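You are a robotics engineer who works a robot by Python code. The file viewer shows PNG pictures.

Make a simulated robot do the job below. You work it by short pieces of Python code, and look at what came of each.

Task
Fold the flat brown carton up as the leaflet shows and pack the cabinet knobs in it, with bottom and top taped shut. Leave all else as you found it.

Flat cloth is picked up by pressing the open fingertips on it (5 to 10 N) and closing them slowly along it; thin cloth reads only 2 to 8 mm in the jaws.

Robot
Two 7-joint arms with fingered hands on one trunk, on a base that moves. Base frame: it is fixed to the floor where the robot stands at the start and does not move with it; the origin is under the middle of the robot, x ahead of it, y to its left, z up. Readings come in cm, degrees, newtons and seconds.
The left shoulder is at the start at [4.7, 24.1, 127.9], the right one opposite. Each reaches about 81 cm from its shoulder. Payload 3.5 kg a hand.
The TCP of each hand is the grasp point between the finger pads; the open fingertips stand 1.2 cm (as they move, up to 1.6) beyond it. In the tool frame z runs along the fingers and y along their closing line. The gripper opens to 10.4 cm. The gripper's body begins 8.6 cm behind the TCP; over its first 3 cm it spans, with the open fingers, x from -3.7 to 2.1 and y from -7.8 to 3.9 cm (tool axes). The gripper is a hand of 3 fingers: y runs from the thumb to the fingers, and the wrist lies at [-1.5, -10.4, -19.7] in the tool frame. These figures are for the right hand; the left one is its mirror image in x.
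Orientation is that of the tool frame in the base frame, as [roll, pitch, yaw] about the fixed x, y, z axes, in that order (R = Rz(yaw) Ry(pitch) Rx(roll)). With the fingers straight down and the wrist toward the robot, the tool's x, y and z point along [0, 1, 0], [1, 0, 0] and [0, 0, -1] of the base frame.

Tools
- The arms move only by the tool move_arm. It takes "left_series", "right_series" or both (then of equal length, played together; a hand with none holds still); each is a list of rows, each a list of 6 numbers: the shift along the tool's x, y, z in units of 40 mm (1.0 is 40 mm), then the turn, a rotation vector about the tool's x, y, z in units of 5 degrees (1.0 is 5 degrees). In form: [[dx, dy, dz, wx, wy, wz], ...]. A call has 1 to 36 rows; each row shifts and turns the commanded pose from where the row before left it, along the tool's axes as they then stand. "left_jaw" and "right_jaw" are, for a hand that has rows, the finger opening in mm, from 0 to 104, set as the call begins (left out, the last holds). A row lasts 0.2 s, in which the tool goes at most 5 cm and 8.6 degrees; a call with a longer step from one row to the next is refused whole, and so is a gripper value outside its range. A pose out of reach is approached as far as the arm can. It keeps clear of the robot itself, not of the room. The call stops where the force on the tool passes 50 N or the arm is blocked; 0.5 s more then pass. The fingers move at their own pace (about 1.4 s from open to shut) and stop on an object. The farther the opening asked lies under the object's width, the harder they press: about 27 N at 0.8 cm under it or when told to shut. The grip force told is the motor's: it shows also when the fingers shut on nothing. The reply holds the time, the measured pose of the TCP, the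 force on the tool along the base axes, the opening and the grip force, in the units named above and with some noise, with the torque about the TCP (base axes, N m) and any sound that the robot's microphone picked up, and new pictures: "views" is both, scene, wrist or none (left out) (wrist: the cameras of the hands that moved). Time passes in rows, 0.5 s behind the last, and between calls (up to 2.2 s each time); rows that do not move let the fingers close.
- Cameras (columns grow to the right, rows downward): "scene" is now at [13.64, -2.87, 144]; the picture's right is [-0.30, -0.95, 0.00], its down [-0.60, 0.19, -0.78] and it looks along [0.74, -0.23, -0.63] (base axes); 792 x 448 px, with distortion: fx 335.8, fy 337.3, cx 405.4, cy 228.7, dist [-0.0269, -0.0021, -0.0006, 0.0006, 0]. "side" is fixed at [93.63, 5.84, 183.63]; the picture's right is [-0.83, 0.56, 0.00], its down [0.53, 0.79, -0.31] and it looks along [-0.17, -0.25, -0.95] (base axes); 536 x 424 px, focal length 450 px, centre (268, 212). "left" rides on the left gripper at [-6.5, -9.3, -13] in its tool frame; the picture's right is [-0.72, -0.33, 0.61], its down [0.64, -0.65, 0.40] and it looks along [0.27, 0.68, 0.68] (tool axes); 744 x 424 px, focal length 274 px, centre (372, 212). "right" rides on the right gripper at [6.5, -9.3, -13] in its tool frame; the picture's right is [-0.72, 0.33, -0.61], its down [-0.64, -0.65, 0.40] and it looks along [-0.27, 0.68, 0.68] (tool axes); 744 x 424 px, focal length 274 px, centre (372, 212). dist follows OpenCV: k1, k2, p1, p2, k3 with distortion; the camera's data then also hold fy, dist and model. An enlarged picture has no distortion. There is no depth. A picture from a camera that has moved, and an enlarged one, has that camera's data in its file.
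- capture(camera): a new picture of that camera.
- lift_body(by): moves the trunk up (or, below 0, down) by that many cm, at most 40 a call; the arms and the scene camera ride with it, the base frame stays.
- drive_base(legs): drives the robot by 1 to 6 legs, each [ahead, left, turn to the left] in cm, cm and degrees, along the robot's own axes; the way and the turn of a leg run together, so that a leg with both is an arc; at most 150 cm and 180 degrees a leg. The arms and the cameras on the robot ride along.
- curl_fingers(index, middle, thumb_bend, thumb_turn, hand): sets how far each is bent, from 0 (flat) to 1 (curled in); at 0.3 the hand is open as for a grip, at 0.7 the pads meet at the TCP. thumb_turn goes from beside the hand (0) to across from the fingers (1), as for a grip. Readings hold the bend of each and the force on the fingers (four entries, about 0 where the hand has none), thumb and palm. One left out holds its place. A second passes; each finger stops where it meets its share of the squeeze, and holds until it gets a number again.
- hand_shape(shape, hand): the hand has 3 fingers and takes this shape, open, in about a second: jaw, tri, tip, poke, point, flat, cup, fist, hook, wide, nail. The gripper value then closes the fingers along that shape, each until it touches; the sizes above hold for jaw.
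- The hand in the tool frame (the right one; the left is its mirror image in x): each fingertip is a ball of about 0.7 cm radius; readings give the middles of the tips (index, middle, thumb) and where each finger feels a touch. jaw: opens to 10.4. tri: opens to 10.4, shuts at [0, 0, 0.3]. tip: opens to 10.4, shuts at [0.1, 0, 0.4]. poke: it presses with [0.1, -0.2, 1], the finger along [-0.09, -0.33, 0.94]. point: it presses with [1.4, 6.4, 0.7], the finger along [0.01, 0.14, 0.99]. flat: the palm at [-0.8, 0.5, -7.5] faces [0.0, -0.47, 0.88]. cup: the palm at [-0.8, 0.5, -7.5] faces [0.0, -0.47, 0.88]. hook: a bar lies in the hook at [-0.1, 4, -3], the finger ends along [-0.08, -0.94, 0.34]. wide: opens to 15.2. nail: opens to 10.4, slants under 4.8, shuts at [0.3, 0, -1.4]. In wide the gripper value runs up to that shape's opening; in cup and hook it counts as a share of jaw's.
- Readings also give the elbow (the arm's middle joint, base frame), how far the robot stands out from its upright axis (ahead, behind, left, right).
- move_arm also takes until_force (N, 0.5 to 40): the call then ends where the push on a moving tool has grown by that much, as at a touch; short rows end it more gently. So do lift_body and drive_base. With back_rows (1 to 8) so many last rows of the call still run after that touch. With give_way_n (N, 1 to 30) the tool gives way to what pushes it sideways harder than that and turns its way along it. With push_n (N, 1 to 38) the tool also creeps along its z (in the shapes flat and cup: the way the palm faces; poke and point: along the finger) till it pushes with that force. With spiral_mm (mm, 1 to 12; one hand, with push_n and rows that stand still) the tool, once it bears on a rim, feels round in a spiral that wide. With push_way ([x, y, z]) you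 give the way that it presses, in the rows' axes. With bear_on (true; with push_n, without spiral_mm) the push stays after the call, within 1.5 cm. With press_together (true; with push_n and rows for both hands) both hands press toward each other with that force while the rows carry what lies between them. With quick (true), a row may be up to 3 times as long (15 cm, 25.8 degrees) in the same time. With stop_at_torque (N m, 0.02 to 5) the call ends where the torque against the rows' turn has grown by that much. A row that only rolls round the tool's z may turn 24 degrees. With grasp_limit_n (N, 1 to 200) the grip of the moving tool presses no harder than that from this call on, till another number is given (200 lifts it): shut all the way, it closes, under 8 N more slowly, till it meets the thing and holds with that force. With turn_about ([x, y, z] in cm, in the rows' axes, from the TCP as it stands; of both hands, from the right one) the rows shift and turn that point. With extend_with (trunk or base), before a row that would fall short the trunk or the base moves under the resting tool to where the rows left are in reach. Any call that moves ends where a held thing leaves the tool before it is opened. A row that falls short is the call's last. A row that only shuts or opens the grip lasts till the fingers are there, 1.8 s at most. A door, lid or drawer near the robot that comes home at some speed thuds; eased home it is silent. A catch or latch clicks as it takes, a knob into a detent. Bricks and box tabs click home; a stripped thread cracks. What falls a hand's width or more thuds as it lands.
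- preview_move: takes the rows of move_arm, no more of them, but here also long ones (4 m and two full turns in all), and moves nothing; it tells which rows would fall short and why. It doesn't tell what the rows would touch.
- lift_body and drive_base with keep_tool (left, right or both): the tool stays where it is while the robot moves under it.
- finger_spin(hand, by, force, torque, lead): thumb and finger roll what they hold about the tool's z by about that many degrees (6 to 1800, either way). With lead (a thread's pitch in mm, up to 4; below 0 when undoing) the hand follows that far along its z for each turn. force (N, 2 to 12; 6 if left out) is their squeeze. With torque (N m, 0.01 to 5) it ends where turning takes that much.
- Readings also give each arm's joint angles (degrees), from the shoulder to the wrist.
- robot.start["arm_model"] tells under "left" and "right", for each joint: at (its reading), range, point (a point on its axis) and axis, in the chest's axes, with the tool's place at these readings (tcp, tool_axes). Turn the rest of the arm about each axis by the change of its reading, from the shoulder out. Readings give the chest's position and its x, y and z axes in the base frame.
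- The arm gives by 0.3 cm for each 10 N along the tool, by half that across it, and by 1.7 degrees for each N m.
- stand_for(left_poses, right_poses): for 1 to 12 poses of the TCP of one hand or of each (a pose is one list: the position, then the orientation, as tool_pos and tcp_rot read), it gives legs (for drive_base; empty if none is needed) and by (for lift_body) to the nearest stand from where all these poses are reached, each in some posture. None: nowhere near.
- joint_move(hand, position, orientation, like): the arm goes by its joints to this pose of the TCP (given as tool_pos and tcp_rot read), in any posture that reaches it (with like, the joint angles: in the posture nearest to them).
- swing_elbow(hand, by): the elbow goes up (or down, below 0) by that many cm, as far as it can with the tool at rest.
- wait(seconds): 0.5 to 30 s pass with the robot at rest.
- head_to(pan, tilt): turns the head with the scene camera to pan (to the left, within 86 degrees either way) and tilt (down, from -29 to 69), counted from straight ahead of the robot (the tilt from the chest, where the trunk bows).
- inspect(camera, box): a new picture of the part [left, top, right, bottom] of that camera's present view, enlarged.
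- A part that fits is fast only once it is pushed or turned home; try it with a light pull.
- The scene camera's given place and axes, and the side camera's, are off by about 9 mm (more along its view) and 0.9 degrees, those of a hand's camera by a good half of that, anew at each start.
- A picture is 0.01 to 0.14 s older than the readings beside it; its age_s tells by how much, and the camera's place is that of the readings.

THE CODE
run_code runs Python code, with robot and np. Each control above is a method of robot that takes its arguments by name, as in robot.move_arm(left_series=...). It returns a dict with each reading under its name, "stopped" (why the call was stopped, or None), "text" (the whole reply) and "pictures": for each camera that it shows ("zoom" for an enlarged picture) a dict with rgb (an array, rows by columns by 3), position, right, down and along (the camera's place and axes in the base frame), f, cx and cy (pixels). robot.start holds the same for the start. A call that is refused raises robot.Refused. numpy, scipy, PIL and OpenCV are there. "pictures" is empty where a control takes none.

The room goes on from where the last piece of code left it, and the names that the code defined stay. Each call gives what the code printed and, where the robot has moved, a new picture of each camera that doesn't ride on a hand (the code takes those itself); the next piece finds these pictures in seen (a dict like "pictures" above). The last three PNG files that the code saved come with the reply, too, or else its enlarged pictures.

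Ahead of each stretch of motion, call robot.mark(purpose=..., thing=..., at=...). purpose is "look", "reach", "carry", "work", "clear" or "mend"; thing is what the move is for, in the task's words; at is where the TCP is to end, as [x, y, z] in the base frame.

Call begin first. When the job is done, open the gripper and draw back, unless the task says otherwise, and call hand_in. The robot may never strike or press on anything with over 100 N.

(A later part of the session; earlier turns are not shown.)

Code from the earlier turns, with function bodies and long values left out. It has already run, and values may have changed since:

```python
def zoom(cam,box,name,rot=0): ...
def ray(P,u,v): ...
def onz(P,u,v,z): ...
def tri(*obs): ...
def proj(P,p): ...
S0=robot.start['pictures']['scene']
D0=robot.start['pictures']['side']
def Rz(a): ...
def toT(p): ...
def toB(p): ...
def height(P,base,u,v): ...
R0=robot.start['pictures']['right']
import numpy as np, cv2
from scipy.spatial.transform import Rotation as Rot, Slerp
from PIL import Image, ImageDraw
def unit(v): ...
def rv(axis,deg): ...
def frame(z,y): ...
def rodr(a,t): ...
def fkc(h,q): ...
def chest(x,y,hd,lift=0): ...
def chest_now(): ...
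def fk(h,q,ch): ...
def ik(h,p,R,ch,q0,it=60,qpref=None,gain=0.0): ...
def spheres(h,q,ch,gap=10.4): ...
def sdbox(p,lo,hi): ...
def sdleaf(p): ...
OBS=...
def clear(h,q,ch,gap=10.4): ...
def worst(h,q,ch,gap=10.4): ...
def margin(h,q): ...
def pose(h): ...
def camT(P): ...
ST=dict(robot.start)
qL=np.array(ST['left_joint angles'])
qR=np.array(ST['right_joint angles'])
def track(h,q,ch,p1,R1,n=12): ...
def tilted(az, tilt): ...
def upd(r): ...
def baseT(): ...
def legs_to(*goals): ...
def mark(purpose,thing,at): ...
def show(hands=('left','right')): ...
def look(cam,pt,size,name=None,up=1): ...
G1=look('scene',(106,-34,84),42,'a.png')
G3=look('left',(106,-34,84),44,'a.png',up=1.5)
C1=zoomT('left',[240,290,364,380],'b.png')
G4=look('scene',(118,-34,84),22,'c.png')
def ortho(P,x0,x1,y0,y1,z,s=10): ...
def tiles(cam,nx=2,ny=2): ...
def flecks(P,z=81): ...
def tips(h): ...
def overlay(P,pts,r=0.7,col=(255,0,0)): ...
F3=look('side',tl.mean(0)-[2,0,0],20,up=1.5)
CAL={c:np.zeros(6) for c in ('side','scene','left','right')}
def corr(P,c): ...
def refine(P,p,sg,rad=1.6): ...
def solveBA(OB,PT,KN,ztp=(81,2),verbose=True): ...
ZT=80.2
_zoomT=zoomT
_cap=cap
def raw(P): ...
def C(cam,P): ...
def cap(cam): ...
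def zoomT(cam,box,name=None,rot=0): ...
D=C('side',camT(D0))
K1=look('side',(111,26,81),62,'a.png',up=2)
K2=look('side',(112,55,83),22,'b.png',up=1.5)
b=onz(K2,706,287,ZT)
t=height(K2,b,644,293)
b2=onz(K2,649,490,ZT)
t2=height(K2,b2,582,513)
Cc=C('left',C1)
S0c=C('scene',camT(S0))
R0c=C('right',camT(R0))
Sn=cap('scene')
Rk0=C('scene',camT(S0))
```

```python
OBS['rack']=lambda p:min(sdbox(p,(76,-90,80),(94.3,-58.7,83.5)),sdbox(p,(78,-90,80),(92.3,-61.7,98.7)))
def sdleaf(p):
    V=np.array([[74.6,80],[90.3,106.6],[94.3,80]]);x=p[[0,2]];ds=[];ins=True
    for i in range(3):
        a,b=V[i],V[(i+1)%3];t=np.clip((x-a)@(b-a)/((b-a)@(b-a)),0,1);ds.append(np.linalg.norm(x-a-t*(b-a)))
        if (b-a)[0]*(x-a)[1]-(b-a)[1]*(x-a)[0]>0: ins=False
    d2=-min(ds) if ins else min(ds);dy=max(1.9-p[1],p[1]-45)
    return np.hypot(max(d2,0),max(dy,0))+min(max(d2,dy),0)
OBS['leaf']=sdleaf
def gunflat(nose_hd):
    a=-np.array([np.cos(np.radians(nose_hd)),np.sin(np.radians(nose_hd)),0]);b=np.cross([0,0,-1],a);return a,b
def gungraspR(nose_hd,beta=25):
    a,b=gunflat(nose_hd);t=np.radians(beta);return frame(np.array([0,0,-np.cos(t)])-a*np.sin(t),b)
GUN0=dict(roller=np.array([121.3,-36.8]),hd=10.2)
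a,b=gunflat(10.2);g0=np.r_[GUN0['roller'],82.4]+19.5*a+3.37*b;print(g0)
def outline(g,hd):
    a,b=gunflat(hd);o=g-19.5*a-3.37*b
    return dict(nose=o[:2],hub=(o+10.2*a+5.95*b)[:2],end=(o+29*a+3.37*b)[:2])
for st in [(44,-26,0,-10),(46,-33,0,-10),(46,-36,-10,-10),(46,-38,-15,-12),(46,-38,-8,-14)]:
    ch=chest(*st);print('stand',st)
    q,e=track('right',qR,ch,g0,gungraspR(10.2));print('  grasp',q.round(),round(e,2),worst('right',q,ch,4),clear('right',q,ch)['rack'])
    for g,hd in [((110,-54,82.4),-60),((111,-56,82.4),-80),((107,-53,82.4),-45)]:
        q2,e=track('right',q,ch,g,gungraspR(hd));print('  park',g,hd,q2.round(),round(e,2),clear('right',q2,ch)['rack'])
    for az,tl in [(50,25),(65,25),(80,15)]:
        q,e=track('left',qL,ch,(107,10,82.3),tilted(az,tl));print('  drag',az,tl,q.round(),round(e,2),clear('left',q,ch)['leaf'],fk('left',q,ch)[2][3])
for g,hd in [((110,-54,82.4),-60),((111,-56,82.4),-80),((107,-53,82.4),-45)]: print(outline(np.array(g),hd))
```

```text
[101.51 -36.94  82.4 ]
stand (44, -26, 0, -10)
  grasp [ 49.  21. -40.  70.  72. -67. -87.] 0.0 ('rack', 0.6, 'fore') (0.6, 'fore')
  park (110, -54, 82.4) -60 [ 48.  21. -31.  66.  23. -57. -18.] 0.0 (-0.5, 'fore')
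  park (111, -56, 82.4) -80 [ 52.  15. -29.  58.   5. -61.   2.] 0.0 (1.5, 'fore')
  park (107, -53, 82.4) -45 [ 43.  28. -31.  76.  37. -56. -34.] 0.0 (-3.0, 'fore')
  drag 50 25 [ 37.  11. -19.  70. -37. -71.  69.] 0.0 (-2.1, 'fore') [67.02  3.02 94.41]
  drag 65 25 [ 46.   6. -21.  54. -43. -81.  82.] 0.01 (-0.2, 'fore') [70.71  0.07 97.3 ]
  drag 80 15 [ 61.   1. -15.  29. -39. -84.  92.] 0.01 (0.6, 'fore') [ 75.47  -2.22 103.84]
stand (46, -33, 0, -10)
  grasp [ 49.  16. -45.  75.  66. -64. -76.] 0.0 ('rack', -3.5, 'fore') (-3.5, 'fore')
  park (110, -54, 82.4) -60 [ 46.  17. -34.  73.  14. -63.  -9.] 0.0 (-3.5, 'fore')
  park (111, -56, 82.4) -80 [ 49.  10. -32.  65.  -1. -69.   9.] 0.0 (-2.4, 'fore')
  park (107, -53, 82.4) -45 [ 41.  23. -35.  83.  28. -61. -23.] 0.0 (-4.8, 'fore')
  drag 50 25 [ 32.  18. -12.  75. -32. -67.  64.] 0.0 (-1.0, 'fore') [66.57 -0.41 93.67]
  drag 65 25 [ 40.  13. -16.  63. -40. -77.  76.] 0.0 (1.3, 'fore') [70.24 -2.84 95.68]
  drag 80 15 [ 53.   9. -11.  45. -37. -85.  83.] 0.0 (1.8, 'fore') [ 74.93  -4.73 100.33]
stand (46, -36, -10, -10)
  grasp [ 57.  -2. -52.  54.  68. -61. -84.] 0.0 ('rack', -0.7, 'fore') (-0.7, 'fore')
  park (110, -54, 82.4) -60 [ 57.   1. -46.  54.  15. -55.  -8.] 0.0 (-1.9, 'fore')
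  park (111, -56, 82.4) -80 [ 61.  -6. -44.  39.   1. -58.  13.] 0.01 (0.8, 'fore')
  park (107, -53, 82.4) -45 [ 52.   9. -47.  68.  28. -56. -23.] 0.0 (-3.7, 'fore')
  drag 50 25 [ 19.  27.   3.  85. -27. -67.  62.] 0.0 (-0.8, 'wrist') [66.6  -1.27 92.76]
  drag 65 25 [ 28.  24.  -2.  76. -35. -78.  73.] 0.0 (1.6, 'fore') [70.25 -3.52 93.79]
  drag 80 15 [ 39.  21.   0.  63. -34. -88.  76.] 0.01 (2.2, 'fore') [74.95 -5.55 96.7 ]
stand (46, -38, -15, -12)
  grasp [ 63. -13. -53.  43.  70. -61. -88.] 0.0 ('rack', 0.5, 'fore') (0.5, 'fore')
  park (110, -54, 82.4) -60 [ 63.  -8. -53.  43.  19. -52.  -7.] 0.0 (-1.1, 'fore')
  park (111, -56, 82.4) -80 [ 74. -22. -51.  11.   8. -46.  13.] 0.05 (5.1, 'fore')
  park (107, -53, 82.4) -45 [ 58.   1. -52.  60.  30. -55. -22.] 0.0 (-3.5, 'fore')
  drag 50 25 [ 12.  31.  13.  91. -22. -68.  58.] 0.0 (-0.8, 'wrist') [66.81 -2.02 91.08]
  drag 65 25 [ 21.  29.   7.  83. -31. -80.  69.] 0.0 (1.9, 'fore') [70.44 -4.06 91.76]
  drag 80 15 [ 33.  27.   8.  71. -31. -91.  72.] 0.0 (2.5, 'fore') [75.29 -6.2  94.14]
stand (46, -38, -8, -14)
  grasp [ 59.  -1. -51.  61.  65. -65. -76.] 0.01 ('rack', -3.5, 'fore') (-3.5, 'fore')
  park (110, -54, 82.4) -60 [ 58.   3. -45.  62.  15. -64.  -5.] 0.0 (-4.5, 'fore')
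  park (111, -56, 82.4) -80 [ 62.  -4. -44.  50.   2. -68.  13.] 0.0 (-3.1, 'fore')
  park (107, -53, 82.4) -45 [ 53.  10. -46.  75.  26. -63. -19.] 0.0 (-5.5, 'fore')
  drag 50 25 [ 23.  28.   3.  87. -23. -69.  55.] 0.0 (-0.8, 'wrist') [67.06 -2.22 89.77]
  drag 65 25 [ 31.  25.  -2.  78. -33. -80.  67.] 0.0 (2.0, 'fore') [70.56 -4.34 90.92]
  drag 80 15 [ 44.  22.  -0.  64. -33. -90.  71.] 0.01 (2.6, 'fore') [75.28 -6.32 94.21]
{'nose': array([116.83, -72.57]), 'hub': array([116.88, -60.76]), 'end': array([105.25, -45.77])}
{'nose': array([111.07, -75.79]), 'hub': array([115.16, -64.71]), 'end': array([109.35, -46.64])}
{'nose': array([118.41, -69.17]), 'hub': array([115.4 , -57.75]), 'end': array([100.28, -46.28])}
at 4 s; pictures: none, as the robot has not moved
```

```python
def sideR(az,roll):
    # jaw line level along az; hand leaned about that line (wrist toward the right of az for roll>0)
    d=np.array([np.cos(np.radians(az)),np.sin(np.radians(az)),0]);l=np.cross([0,0,1],d);t=np.radians(roll)
    return frame(l*np.sin(t)+np.array([0,0,-np.cos(t)]),d)
for st in [(50,-14,18,0),(50,-12,25,0),(51,-8,20,0),(52,-10,20,-5),(52,-6,25,0)]:
    ch=chest(*st);print('stand',st,'shoulder',fk('right',qR,ch)[2][1])
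    q,e=track('right',qR,ch,g0,gungraspR(10.2));print('  grasp',q.round(),round(e,2),worst('right',q,ch,4),clear('right',q,ch)['rack'])
    for g,hd in [((110,-54,82.4),-60),((107,-54,82.4),-45)]:
        q2,e=track('right',q,ch,g,gungraspR(hd));print('  park',g,hd,q2.round(),round(e,2),clear('right',q2,ch)['rack'])
    for az,ro,p in [(50,0,(108,12.5)),(30,20,(108,11)),(60,-10,(107,13)),(45,10,(108,12))]:
        q3,e=track('right',q2,ch,(*p,82.3),sideR(az,ro));c=clear('right',q3,ch)['leaf']
        q4,e4=track('right',q3,ch,(p[0],p[1]-47,82.3),sideR(az,ro));q5,e5=track('right',q4,ch,(p[0]-31,p[1]-54,82.3),sideR(az,ro))
        print('  drag',az,ro,q3.round(),round(e,2),c,'| mid',round(e4,2),clear('right',q4,ch)['rack'],'| end',q5.round(),round(e5,2),clear('right',q5,ch)['rack'])
```

```text
stand (50, -14, 18, 0) shoulder [ 61.9  -35.42 128.02]
  grasp [   2.   52.  -12.   88.   92.  -52. -104.] 0.0 ('table', 3.6, 'fing') (5.9, 'fore')
  park (110, -54, 82.4) -60 [  1.  45.   4.  80.  37. -39. -26.] 0.0 (4.0, 'fore')
  park (107, -54, 82.4) -45 [ -9.  54.   1.  82.  63. -30. -47.] 0.0 (0.2, 'wrist')
  drag 50 0 [ 66. -16. -90.  16.  67. -25.   9.] 3.11 (0.1, 'cam') | mid 0.0 (15.1, 'wrist') | end [  31.   93. -107.  126.  -59.  -25.  112.] 0.0 (7.4, 'wrist')
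  drag 30 20 [ 52.  -4. -70.  40.  36. -33.  45.] 8.11 (-2.6, 'cam') | mid 0.0 (8.2, 'fore') | end [-66.  47.  21. 116.  97. -24. -40.] 0.0 (2.9, 'wrist')
  drag 60 -10 [ 65. -14. -90.  23.  53. -27.   9.] 2.84 (-1.9, 'cam') | mid 0.0 (14.6, 'fore') | end [  9.  91. -89. 129. -58. -33.  95.] 0.0 (9.8, 'wrist')
  drag 45 10 [ 65. -11. -89.  21.  75. -24.  11.] 3.13 (1.4, 'cam') | mid 0.0 (11.1, 'fore') | end [  67.   95. -138.  121.   98.   14.  -36.] 0.0 (4.5, 'wrist')
stand (50, -12, 25, 0) shoulder [ 64.42 -31.81 128.02]
  grasp [ -18.   55.    5.   90.   99.  -49. -109.] 0.0 ('table', 3.6, 'fing') (7.2, 'fore')
  park (110, -54, 82.4) -60 [-15.  48.  16.  81.  44. -34. -27.] 0.0 (4.2, 'wrist')
  park (107, -54, 82.4) -45 [-29.  57.  15.  82.  76. -24. -54.] 0.0 (0.2, 'wrist')
  drag 50 0 [ 57. -12. -23.  22.  16. -38.  -7.] 0.01 (2.4, 'fore') | mid 0.0 (8.9, 'upper') | end [-66.  24.  31. 123.  77. -37. -60.] 0.0 (7.4, 'wrist')
  drag 30 20 [ 45.  -7. -16.  40.  20. -42.  11.] 0.0 (4.7, 'cam') | mid 0.0 (9.1, 'fore') | end [-55.  14.  41. 112.  89. -57. -51.] 0.0 (2.9, 'wrist')
  drag 60 -10 [ 52. -12. -27.  31.  10. -41. -12.] 0.01 (0.1, 'cam') | mid 0.0 (8.3, 'upper') | end [-64.  14.  32. 126.  74. -42. -78.] 0.0 (9.8, 'wrist')
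  drag 45 10 [ 56.  -9. -21.  23.  27. -38.  -8.] 0.0 (4.1, 'cam') | mid 0.0 (9.4, 'upper') | end [-60.  21.  36. 118.  85. -50. -58.] 0.0 (4.5, 'wrist')
stand (51, -8, 20, 0) shoulder [ 63.64 -28.99 128.02]
  grasp [ -10.   54.    2.   84.  100.  -56. -114.] 0.0 ('table', 3.6, 'fing') (8.1, 'wrist')
  park (110, -54, 82.4) -60 [ -8.  52.   8.  75.  53. -31. -34.] 0.0 (4.2, 'wrist')
  park (107, -54, 82.4) -45 [-18.  57.  11.  75.  85. -29. -69.] 0.0 (0.2, 'wrist')
  drag 50 0 [ 50. -10. -28.  36.  18. -44.  -7.] 0.0 (2.1, 'fore') | mid 0.0 (11.4, 'upper') | end [-63.  27.  33. 119.  84. -43. -67.] 0.0 (7.4, 'wrist')
  drag 30 20 [ 42.  -6. -21.  47.  23. -45.   9.] 0.0 (4.7, 'cam') | mid 0.0 (9.9, 'fore') | end [-53.  21.  41. 107.  93. -59. -54.] 0.0 (2.9, 'wrist')
  drag 60 -10 [ 46. -10. -31.  42.  12. -46. -14.] 0.0 (0.0, 'fore') | mid 0.0 (10.6, 'upper') | end [-63.  20.  34. 122.  81. -44. -83.] 0.0 (9.8, 'wrist')
  drag 45 10 [ 50.  -8. -26.  36.  28. -44.  -7.] 0.0 (4.1, 'cam') | mid 0.0 (11.8, 'fore') | end [-57.  26.  37. 113.  89. -55. -63.] 0.0 (4.5, 'wrist')
stand (52, -10, 20, -5) shoulder [ 64.64 -30.99 123.02]
  grasp [ -17.   57.   10.   98.   96.  -56. -103.] 0.0 ('table', 3.6, 'fing') (5.5, 'fore')
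  park (110, -54, 82.4) -60 [-14.  50.  19.  89.  46. -43. -28.] 0.0 (4.0, 'fore')
  park (107, -54, 82.4) -45 [-27.  55.  24.  90.  71. -36. -54.] 0.0 (0.2, 'wrist')
  drag 50 0 [ 49. -10. -30.  48.  15. -55.  -1.] 0.0 (2.5, 'cam') | mid 0.0 (7.1, 'upper') | end [-64.  19.  41. 131.  79. -52. -60.] 0.0 (7.4, 'wrist')
  drag 30 20 [ 42.  -7. -22.  58.  18. -54.  16.] 0.0 (4.7, 'cam') | mid 0.0 (8.0, 'upper') | end [-54.  14.  49. 120.  88. -67. -46.] 0.0 (2.9, 'wrist')
  drag 60 -10 [ 47. -11. -34.  52.  11. -55.  -9.] 0.0 (0.1, 'cam') | mid 0.0 (6.1, 'upper') | end [-65.  12.  41. 134.  77. -53. -78.] 0.0 (9.8, 'wrist')
  drag 45 10 [ 49.  -8. -27.  48.  23. -54.   1.] 0.0 (4.1, 'cam') | mid 0.0 (7.7, 'upper') | end [-58.  18.  45. 125.  84. -64. -55.] 0.0 (4.5, 'wrist')
stand (52, -6, 25, 0) shoulder [ 66.42 -25.81 128.02]
  grasp [ -26.   52.   18.   86.  104.  -57. -120.] 0.0 ('table', 3.6, 'fing') (8.1, 'wrist')
  park (110, -54, 82.4) -60 [-24.  54.  19.  75.  62. -26. -38.] 0.0 (4.2, 'wrist')
  park (107, -54, 82.4) -45 [-31.  53.  26.  74.  93. -30. -79.] 0.0 (0.2, 'wrist')
  drag 50 0 [ 38.  -0. -26.  59.  16. -54.  -3.] 0.0 (2.3, 'fore') | mid 0.0 (12.2, 'upper') | end [-64.  16.  41. 115.  91. -50. -79.] 0.0 (7.4, 'wrist')
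  drag 30 20 [ 32.   3. -19.  65.  22. -51.  14.] 0.0 (4.8, 'cam') | mid 0.0 (10.1, 'fore') | end [-58.  17.  47. 102.  99. -61. -62.] 0.0 (2.9, 'wrist')
  drag 60 -10 [ 36.  -1. -28.  63.  11. -54. -12.] 0.0 (0.1, 'cam') | mid 0.0 (12.0, 'upper') | end [-65.  11.  41. 118.  90. -48. -95.] 0.0 (9.8, 'wrist')
  drag 45 10 [ 38.   2. -25.  59.  26. -53.  -1.] 0.0 (4.1, 'cam') | mid 0.0 (12.0, 'fore') | end [-62.  20.  43. 109.  96. -56. -72.] 0.0 (4.5, 'wrist')
at 4 s; pictures: none, as the robot has not moved
```

```python
lib5=r'''
def dense(p0,R0,wps,rnd=0):
    P=[np.array(p0,float)];Rs=[R0]
    for p,R in wps:
        p=np.array(p,float);R=Rs[-1] if R is None else R
        w=Rot.from_matrix(Rs[-1].T@R).as_rotvec();a,Ra=P[-1],Rs[-1]
        n=int(max(np.linalg.norm(p-a)/.25,np.degrees(np.linalg.norm(w))/.5,1))+1
        for t in np.linspace(0,1,n+1)[1:]: P.append(a+(p-a)*t);Rs.append(Ra@Rot.from_rotvec(w*t).as_matrix())
    P=np.array(P)
    if rnd:
        k=int(rnd/.25);Q=P.copy()
        for i in range(len(P)):
            m=min(k,i,len(P)-1-i);Q[i]=P[i-m:i+m+1].mean(0)
        P=Q
    return P,Rot.from_matrix(np.array(Rs))
def timing(P,Rs,v,w):
    ds=np.maximum(np.linalg.norm(np.diff(P,axis=0),axis=1)/v,np.degrees((Rs[:-1].inv()*Rs[1:]).magnitude())/w)+1e-7
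    return np.r_[0,np.cumsum(ds)]
def sample(P,Rs,s,n,ease=True):
    wts=np.ones(n)
    if ease and n>=4: wts[0]=wts[-1]=.5
    t=np.minimum(np.cumsum(wts)/wts.sum()*s[-1],s[-1])
    return np.stack([np.interp(t,s,P[:,i]) for i in range(3)],1),Slerp(s,Rs)(t).as_matrix()
def torows(p,R,Ps,Rm):
    rows=[]
    for p1,R1 in zip(Ps,Rm):
        rows.append([float(x) for x in np.r_[R.T@(p1-p)/4,np.degrees(Rot.from_matrix(R.T@R1).as_rotvec())/5]]);p,R=p1,R1
    return rows
CMD={}
def start_pose(h,cmd):
    return CMD[h] if (cmd and h in CMD) else pose(h)
def plan(L=None,R=None,v=3.5,w=7.5,rnd=3,cmd=False,ease=True,n=None):
    D={}
    for h,wps in (('left',L),('right',R)):
        if wps is None: continue
        p,Rm=start_pose(h,cmd is True or cmd==h);P,Rs=dense(p,Rm,wps,rnd);D[h]=(p,Rm,P,Rs,timing(P,Rs,v,w))
    if n is None:
        n=int(np.ceil(max(d[4][-1] for d in D.values())-1e-3));n=max(n,1);n+=(1 if ease and n>=3 else 0)
    return {h:(d[0],d[1])+sample(d[2],d[3],d[4],n,ease) for h,d in D.items()}
def check(pl,ch=None,q0=None,gap=None):
    ch=ch or chest_now();out={}
    for h,(p,R,Ps,Rm) in pl.items():
        q=np.array(ST[h+'_joint angles'] if q0 is None else q0[h]);wo=('',99,'');me=0
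        for i,(p1,R1) in enumerate(zip(Ps,Rm)):
            q,e=ik(h,p1,R1,ch,q);me=max(me,e);c=worst(h,q,ch,gap or ST[h+'_finger_gap'])
            if c[1]<wo[1]: wo=c+(i,)
        print(h,len(Ps),'rows; ik err',round(me,2),'worst',wo,'q',q.round(),'elbow',fk(h,q,ch)[2][3].round(1));out[h]=q
    return out
def series(pl,hold=0):
    return {h+'_series':torows(*d)+[[0.]*6]*hold for h,d in pl.items()}
def preview(pl):
    r=robot.preview_move(**series(pl));print(r['text'] if isinstance(r,dict) else r)
def run(pl,hold=0,quiet=False,**kw):
    r=upd(robot.move_arm(**series(pl,hold),**kw))
    for h,d in pl.items():
        CMD[h]=(d[2][-1],d[3][-1]) if not r['stopped'] else pose(h)
    if not quiet: show(tuple(pl))
    return r
def rel(p,R=None):
    b=baseT();M=Rz(np.radians(b[2]));return np.array([b[0],b[1],0])+M@np.array(p,float),(None if R is None else M@R)
'''
open('lib5.py','w').write(lib5);exec(lib5)
pl=plan(L=[rel((29,22,93),tilted(0,22))]);q=check(pl);preview(pl)
for st in [(47,-18,10),(51,-9,20)]: print(clear('left',q['left'],chest(*st),5.5),clear('right',qR,chest(*st)))
```

```text
left 8 rows; ik err 3.19 worst ('leaf', 5.7, 'fing', 6) q [-10.  62. -54. 144. -42. -72.  84.] elbow [ 46.4  23.5 111.7]
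left hand would fall short: row 5, 6, 7, 8 (row 5: joint 4 at its end (1 is at the shoulder); short by 2.2 cm and 2.0 degrees; the last pose is in reach with the trunk moved by 5.0 cm; with extend_with the robot looks for a place from which the rows are in reach)
left fingertips at the last pose, as now bent (base frame): [[65.3, -43.7, 94.9], [66.3, -42.3, 94.9], [56.3, -37.7, 90.7]]
{'table': (12.6, 'thumb'), 'leaf': (7.0, 'fing'), 'wallL': (28.3, 'upper'), 'wallB': (50.2, 'fing'), 'rack': (61.3, 'cam')} {'table': (19.8, 'upper'), 'leaf': (33.6, 'cam'), 'wallL': (95.9, 'cam'), 'wallB': (18.7, 'fing'), 'rack': (6.7, 'upper')}
{'table': (12.7, 'thumb'), 'leaf': (8.1, 'fing'), 'wallL': (21.2, 'upper'), 'wallB': (51.5, 'fing'), 'rack': (71.5, 'cam')} {'table': (19.8, 'upper'), 'leaf': (18.3, 'cam'), 'wallL': (79.2, 'cam'), 'wallB': (12.3, 'fing'), 'rack': (16.4, 'upper')}
at 4 s; pictures: scene, side
```

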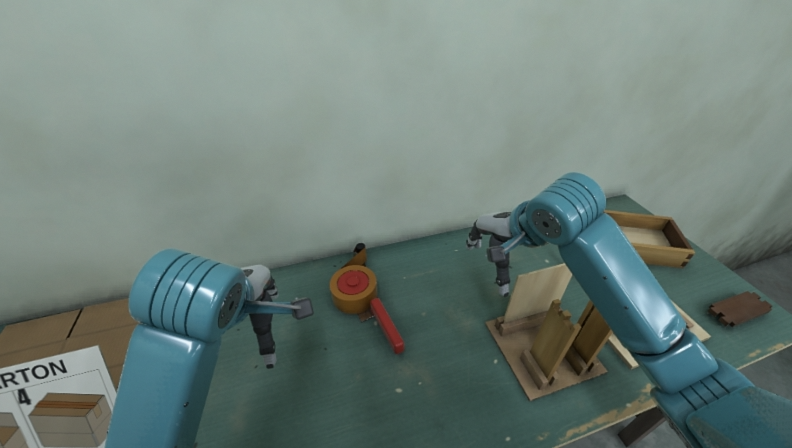

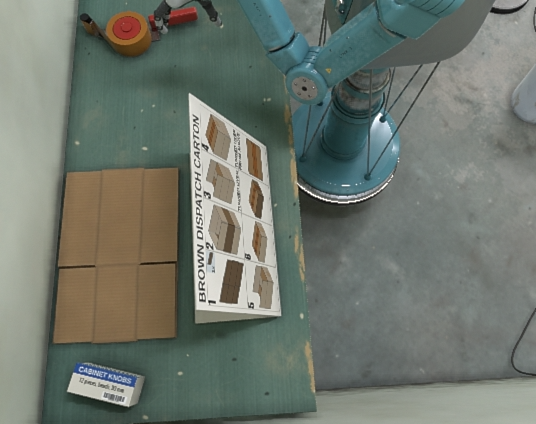

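```python
pl=plan(L=[rel((38,14,95),tilted(0,20)),rel((28,19,89),tilted(0,35))]);q=check(pl,gap=5.5);preview(pl)
for st in [(47,-18,10),(51,-9,20)]: print(clear('left',q['left'],chest(*st),5.5))
```

```text
left 9 rows; ik err 0.01 worst ('table', 9.2, 'thumb', 8) q [-38.  34. -31. 132. -75. -44.  87.] elbow [ 33.1  13.4 107.1]
every row is in reach
left fingertips at the last pose, as now bent (base frame): [[62.4, -45.5, 92.2], [63.4, -44.1, 92.1], [54.5, -40.0, 85.5]]
{'table': (9.5, 'thumb'), 'leaf': (7.5, 'fing'), 'wallL': (40.5, 'upper'), 'wallB': (51.9, 'fing'), 'rack': (56.9, 'cam')}
{'table': (9.5, 'thumb'), 'leaf': (8.0, 'fing'), 'wallL': (35.2, 'upper'), 'wallB': (52.4, 'fing'), 'rack': (66.5, 'cam')}
at 4 s; pictures: scene, side
```

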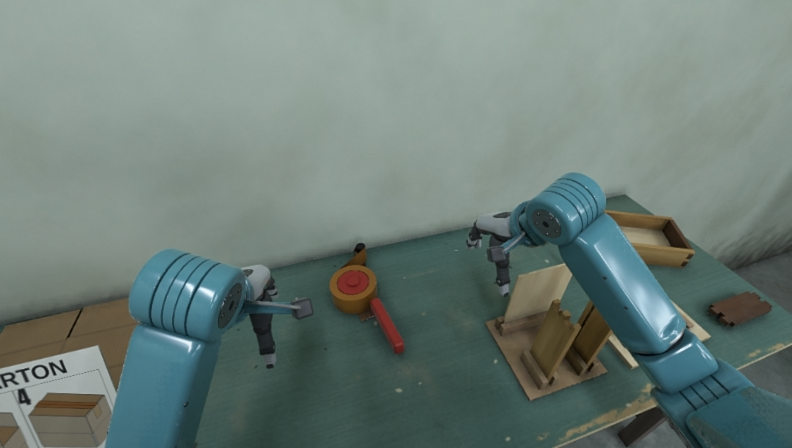

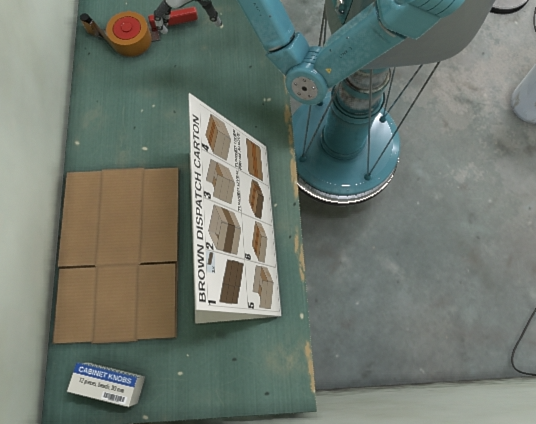

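```python
mark('reach','tape gun',pl['left'][2][-1])
run(pl,left_jaw=55)
L=legs_to((45,-14,10),(51,-9,20));print(L)
mark('reach','tape gun',(106.7,-19.6,101))
upd(robot.drive_base(legs=L));show()
```

```text
t 6.0 stopped: None base [ 44.  -25.9  -0.2] chest z 128.04
left p [71.91 -6.95 89.04] z [ 0.57 -0.01 -0.82] y [ 0.82 -0.01  0.57] F [0.7 0.4 0.5] M [-0.03 -0.01  0.03] gap 5.42 grip 0.0
   q [-36.  37. -34. 132. -74. -47.  88.] elbow [ 34.5  15.3 107.6] ff [0.0, 0.1, 0.0, 0.1, 0.1, 0.0] ('table', 9.3, 'thumb')
  > left joints allow a turn about the tool's z of: [240.0, -30.0]
[[2.0, 11.8, 10.2], [7.1, 3.3, 10.0]]
t 8.2 stopped: None base [51.1 -9.4 20.4] chest z 128.06
left p [70.48 18.63 89.15] z [ 0.54  0.19 -0.82] y [0.77 0.28 0.57] F [1.1 0.7 0.3] M [ 0.01 -0.03  0.01] gap 5.42 grip 0.0
   q [-36.  37. -35. 132. -75. -47.  88.] elbow [ 27.6  26.1 107.2] ff [0.0, 0.1, 0.0, 0.0, 0.1, 0.0] ('leaf', 8.2, 'fing')
right p [106.55 -19.46 101.16] z [ 0. -0. -1.] y [ 0.94  0.34 -0.  ] F [ 0.3 -0.1  0.3] M [-0.02 -0.02 -0.02] gap 10.35 grip 0.0
   q [ 27.  33. -10. 118.  28. -94.  23.] elbow [ 80.6 -41.  105.4] ff [0.1, 0.1, 0.1, 0.0, 0.0, 0.0] ('wallB', 12.4, 'fing')
at 8 s; pictures: scene, side
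```

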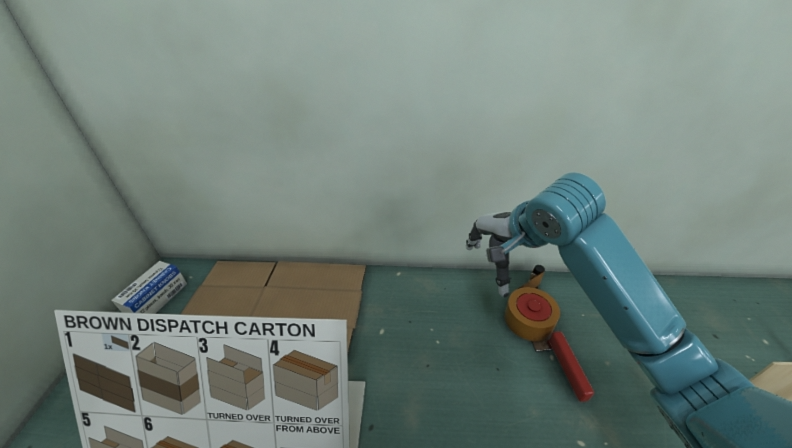

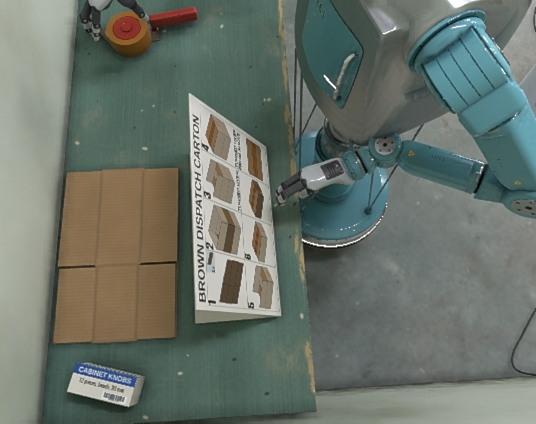

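```python
E1=look('right',(111,7,81),34,'a.png',up=1.5)
E2=look('scene',(110,7,81),24,'b.png')
E3=look('scene',(106,-35,83),44)
a,b=gunflat(10.2);o=np.r_[GUN0['roller'],0]
overlay(E3,[o+[0,0,85.8],o+10.2*a+5.95*b+[0,0,86],o+16.36*a+3.37*b+[0,0,84.4],o+29*a+3.37*b+[0,0,84.4],g0*[1,1,0]+[0,0,84.4]],r=.4,col=(0,255,255)).save('c.png')
```

```text
at 8 s; pictures: a.png, b.png, c.png
```

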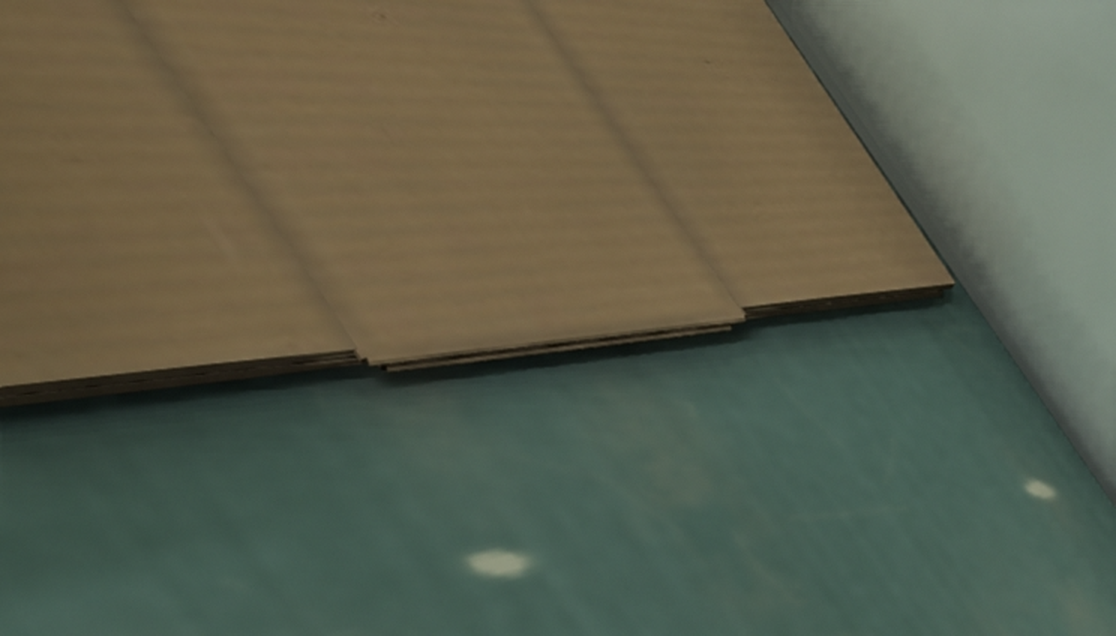

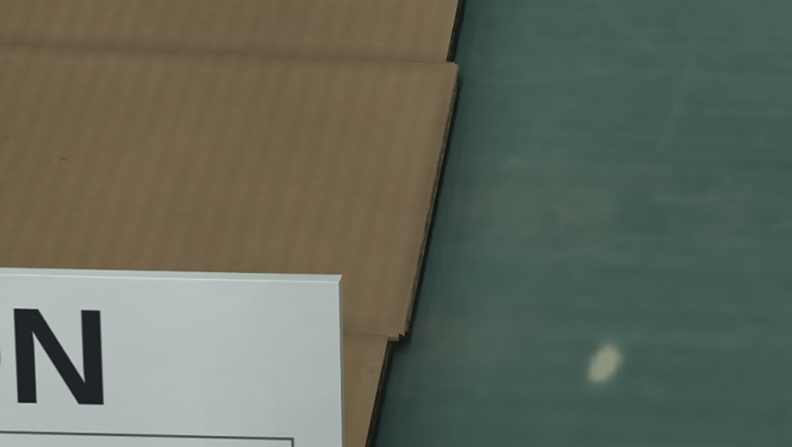

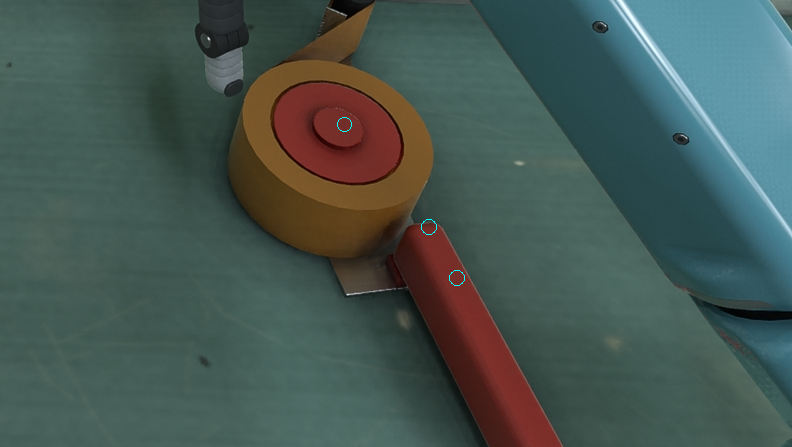

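```python
print(tri((E1,370,359),(E2,405,335),(K1,578,97)),tri((E1,744,316),(E2,458,65),(K1,409,104)),tri((E1,498,563),(E2,604,363),(K1,581,18)))
print(tri((E1,387,370),(E2,403,341)))
Rg=gungraspR(10.2);g0=np.array([101.5,-36.85,82.45])
pl=plan(R=[(g0+[-1,2,11],Rg),(g0+[-1,0,6],Rg)],v=3.5,w=8);check(pl,gap=5.5);preview(pl)
```

```text
(array([105.8 ,   5.97,  81.5 ]), [0.17, 0.06, 0.11]) (array([115.88,   5.89,  81.52]), [0.05, 0.13, 0.09]) (array([105.93,   0.14,  80.35]), [0.08, 0.14, 0.08])
(array([106.41,   6.32,  80.34]), [0.12, 0.12])
right 13 rows; ik err 0.0 worst ('rack', 9.5, 'fore', 12) q [ -18.   54.   15.   98.   94.  -62. -103.] elbow [ 68.5 -54.6 111. ]
every row is in reach
right fingertips at the last pose, as now bent (base frame): [[69.6, -77.2, 87.9], [71.1, -77.6, 88.5], [66.0, -88.3, 88.2]]
at 8 s; pictures: scene, side
```

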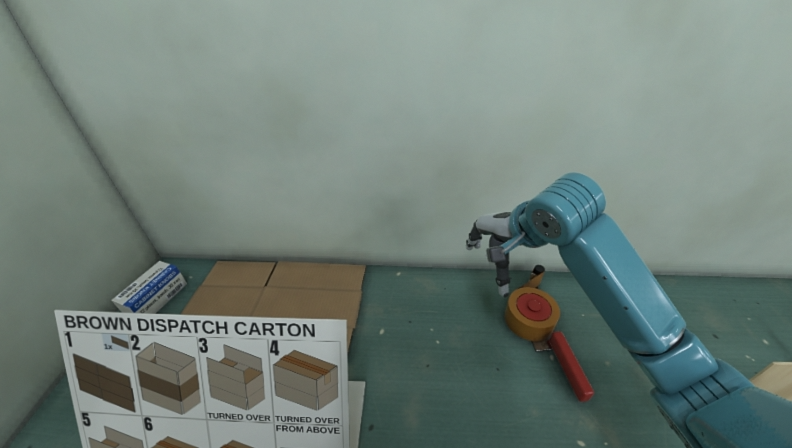

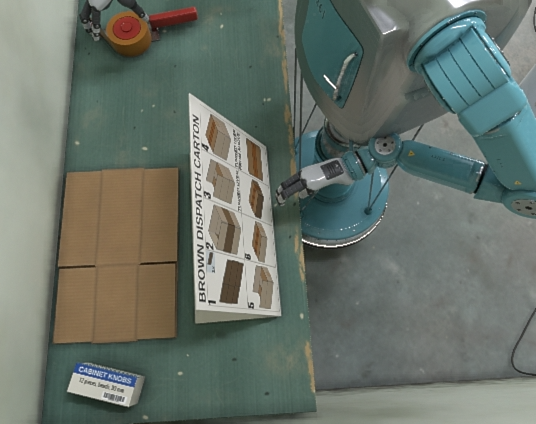

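```python
a,b=gunflat(10.2);g0=np.r_[GUN0['roller'],82.8]+18.8*a+3.45*b;print(g0)
pl=plan(R=[(g0+[-2,2,12],Rg),(g0+[-1.2,0,5],Rg),(g0,Rg)],v=3.2,w=8)
mark('reach','tape gun',g0)
run(pl,right_jaw=52)
print(tips('right'))
look('right',g0+[3,0,0],34,'a.png');look('scene',g0+[3,0,0],34,'b.png')
```

```text
[102.19 -36.73  82.8 ]
t 11.9 stopped: None base [51.1 -9.3 20.4] chest z 127.98
right p [102.26 -36.61  82.55] z [ 0.41  0.08 -0.91] y [-0.18  0.98  0.  ] F [ 0.1 -0.4 -0.2] M [0.02 0.01 0.  ] gap 5.17 grip 0.0
   q [  -7.   47.    7.   85.   91.  -63. -111.] elbow [ 69.8 -51.2 107.4] ff [0.1, 0.1, 0.1, 0.1, 0.0, 0.0] ('table', 3.7, 'fing')
  > right joints allow a turn about the tool's z of: [100.0, -200.0]
[[101.25 -33.39  81.94]
 [102.83 -33.17  82.71]
 [103.   -39.88  82.3 ]]
at 12 s; pictures: scene, side, a.png, b.png
```

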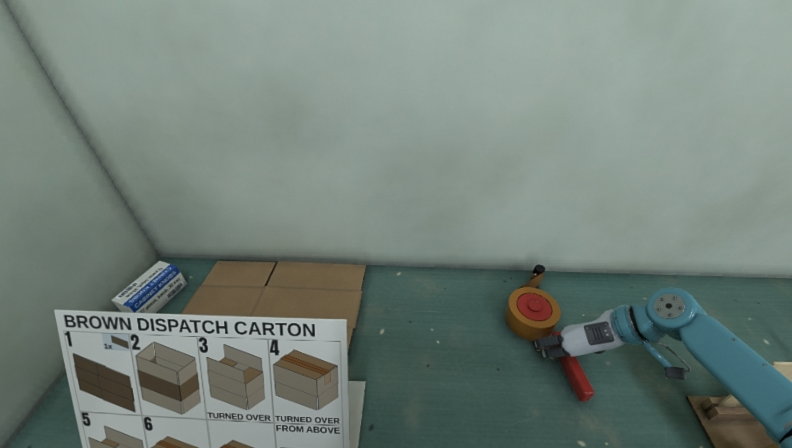

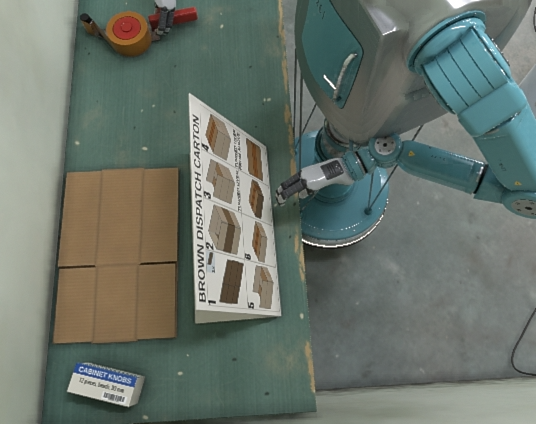

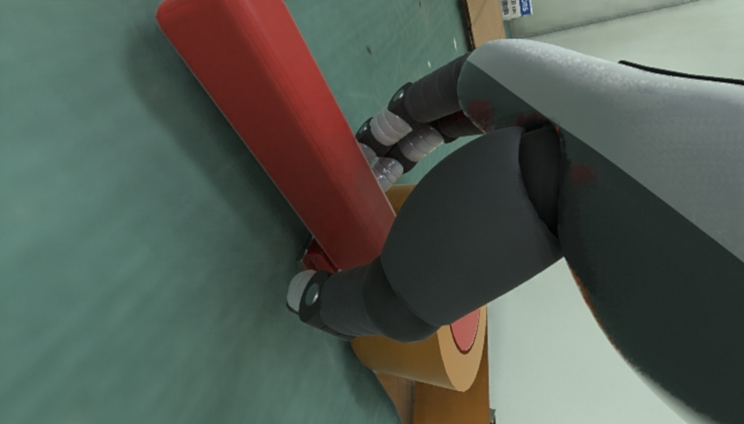

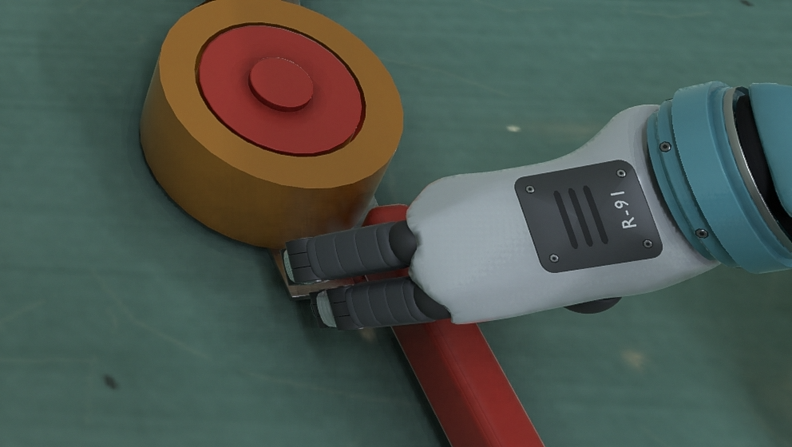

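```python
def grip(h,mm,n=1,**kw):
    r=upd(robot.move_arm(**{h+'_series':[[0.]*6]*n,h+'_jaw':mm},**kw));return r
mark('reach','tape gun',g0)
grip('right',0);show(('right',));print(ST['right_fingertips'])
H0=zoomT('right',[150,0,744,424])
p,R=pose('right')
mark('carry','tape gun',(109,-54,82.6))
pl=plan(R=[(p+[0,0,3.5],R)],v=1.0);run(pl,hold=2)
print(ST['right_fingertips'])
H1=zoomT('right',[150,0,744,424])
Image.fromarray(np.vstack([H0['rgb'],H1['rgb']])).save('a.png');look('scene',g0+[5,0,2],44,'b.png')
```

```text
t 14.7 stopped: None base [51.1 -9.3 20.4] chest z 127.98
right p [102.24 -36.74  82.55] z [ 0.41  0.08 -0.91] y [-0.18  0.98  0.  ] F [0.7 0.9 0. ] M [ 0.08 -0.01  0.  ] gap 1.3 grip 26.8
   q [  -7.   47.    8.   85.   91.  -63. -112.] elbow [ 70.1 -51.  107.3] ff [17.8, 9.6, 0.0, 0.0, 26.9, 0.0] ('table', 3.8, 'fing')
  > right joints allow a turn about the tool's z of: [100.0, -200.0]
  > right_touch: [[0.65, 0.98, 0.39], [-1.0, 1.0, 0.5], [0.04, -1.21, 0.29]]
[[0.72, 1.43, 0.45], [-1.01, 1.43, 0.44], [0.09, -1.65, 0.26]]
t 16.1 stopped: None base [51.1 -9.3 20.4] chest z 127.98
right p [101.93 -36.75  86.18] z [ 0.41  0.07 -0.91] y [-0.18  0.98  0.  ] F [-0.4  0.5 -4.2] M [-0.18  0.16  0.08] gap 1.24 grip 27.1
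   q [ -10.   50.   11.   91.   92.  -64. -106.] elbow [ 69.9 -52.9 108.9] ff [17.3, 10.3, 0.0, 0.0, 27.2, 0.0] ('table', 7.4, 'fing')
  > right joints allow a turn about the tool's z of: [100.0, -190.0]
  > right_touch: [[0.83, 0.98, 0.43], [-1.07, 1.1, 0.6], [0.08, -1.12, 0.23]]
[[0.8, 1.44, 0.42], [-0.93, 1.6, 0.5], [0.1, -1.58, 0.31]]
at 16 s; pictures: scene, side, a.png, b.png
```

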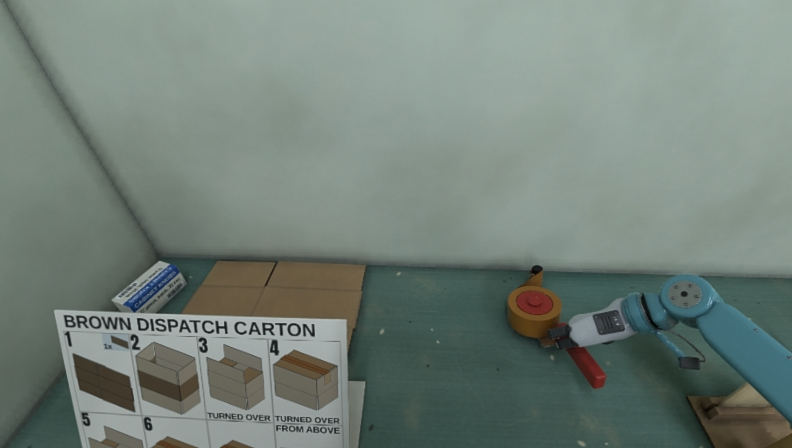

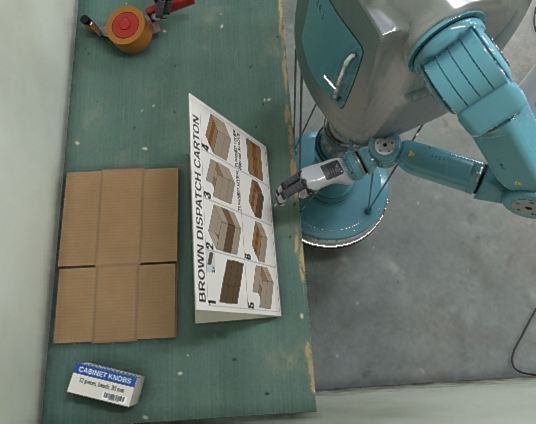

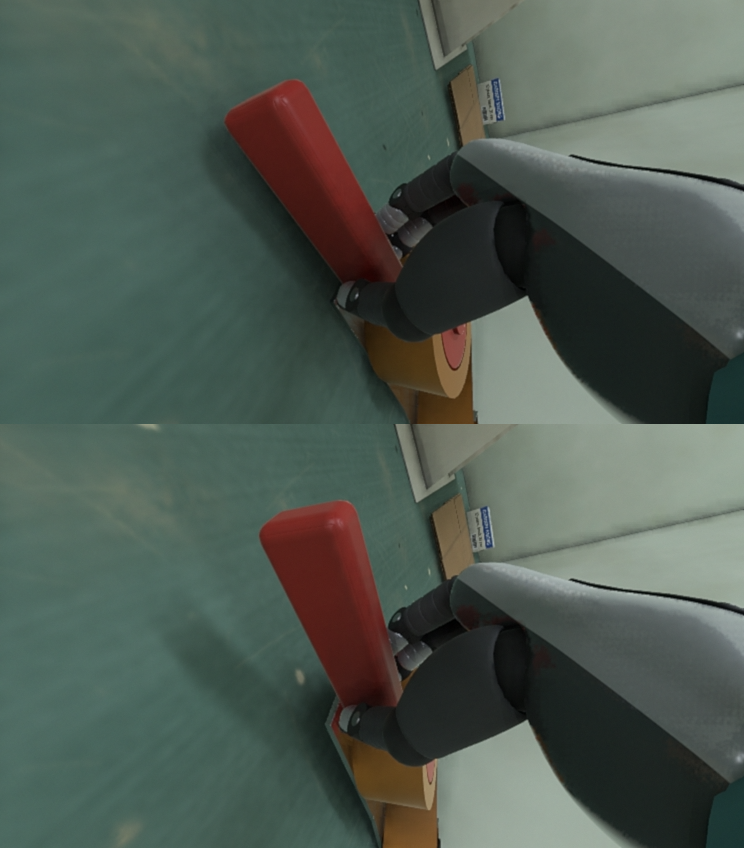

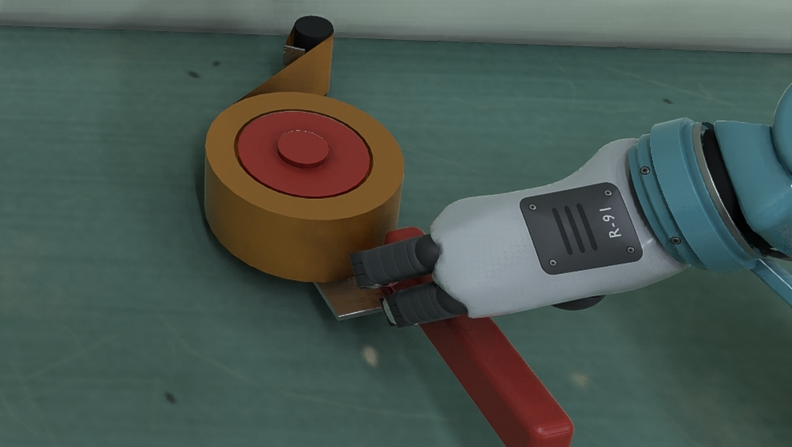

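```python
p,R=pose('right')
wp=[((101.5,-41,86),gungraspR(-10)),((104,-49,86),gungraspR(-42)),((109.5,-55.3,85.8),gungraspR(-72)),((109.5,-55.3,82.7),gungraspR(-72))]
pl=plan(R=wp,v=2.0,w=5,rnd=1.5);check(pl);preview(pl)
for p_,hd in [((101.5,-41,86),-10),((104,-49,86),-42),((109.5,-55.3,86),-72)]: print(outline(np.array(p_),hd))
```

```text
right 19 rows; ik err 0.0 worst ('table', 3.9, 'fing', 18) q [ -3.  37.  24.  79.  30. -45. -29.] elbow [ 69.9 -47.7 104.1]
every row is in reach
right fingertips at the last pose, as now bent (base frame): [[68.0, -103.1, 82.0], [67.9, -104.7, 82.7], [65.0, -103.1, 82.5]]
{'nose': array([120.12, -47.7 ]), 'hub': array([111.11, -40.07]), 'end': array([ 92.14, -39.35])}
{'nose': array([116.24, -64.55]), 'hub': array([112.64, -53.31]), 'end': array([ 96.94, -42.64])}
{'nose': array([112.32, -74.89]), 'hub': array([114.83, -63.35]), 'end': array([106.56, -46.26])}
at 16 s; pictures: scene, side
```

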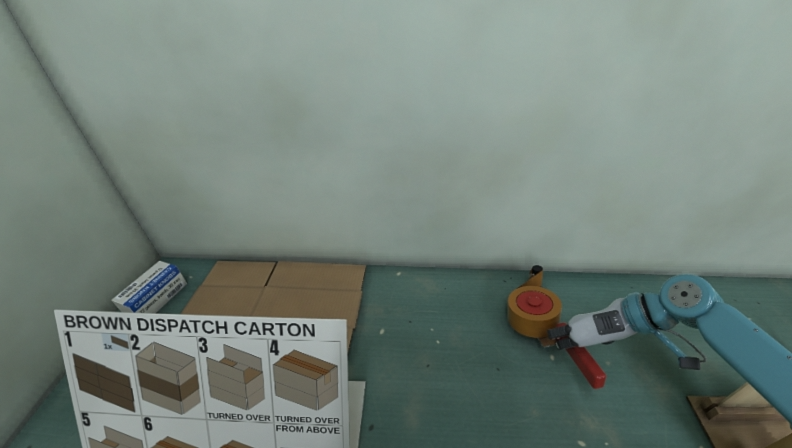

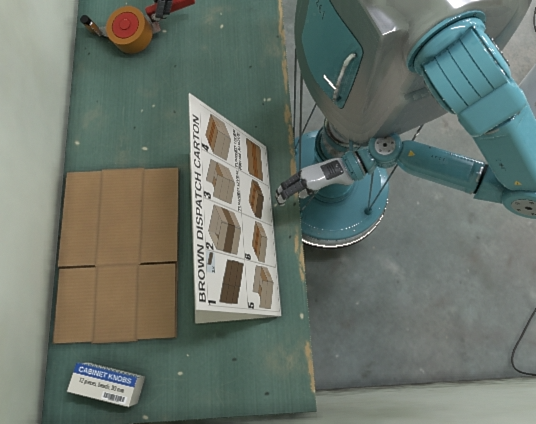

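```python
mark('carry','tape gun',(109.5,-55.3,82.7))
run(pl,hold=2);print(ST['right_fingertips'])
Image.fromarray(cap('right')['rgb']).save('a.png')
```

```text
t 20.6 stopped: None base [51.1 -9.3 20.4] chest z 127.98
right p [109.58 -55.19  82.92] z [ 0.13 -0.4  -0.91] y [0.95 0.31 0.  ] F [-1.   0.1 -1.1] M [-0.01  0.05  0.  ] gap 1.24 grip 27.0
   q [ -2.  36.  24.  79.  30. -46. -29.] elbow [ 69.8 -47.9 103.9] ff [16.5, 9.2, 0.0, 0.1, 26.4, 0.1] ('table', 4.0, 'fing')
  > right joints allow a turn about the tool's z of: [140.0, -80.0]
  > right_touch: [[0.54, 0.98, 0.35], [-1.13, 0.8, 0.32], [0.16, -1.35, 0.3]]
[[0.4, 1.38, 0.38], [-1.19, 1.16, 0.29], [0.28, -1.68, 0.3]]
at 21 s; pictures: scene, side, a.png
```

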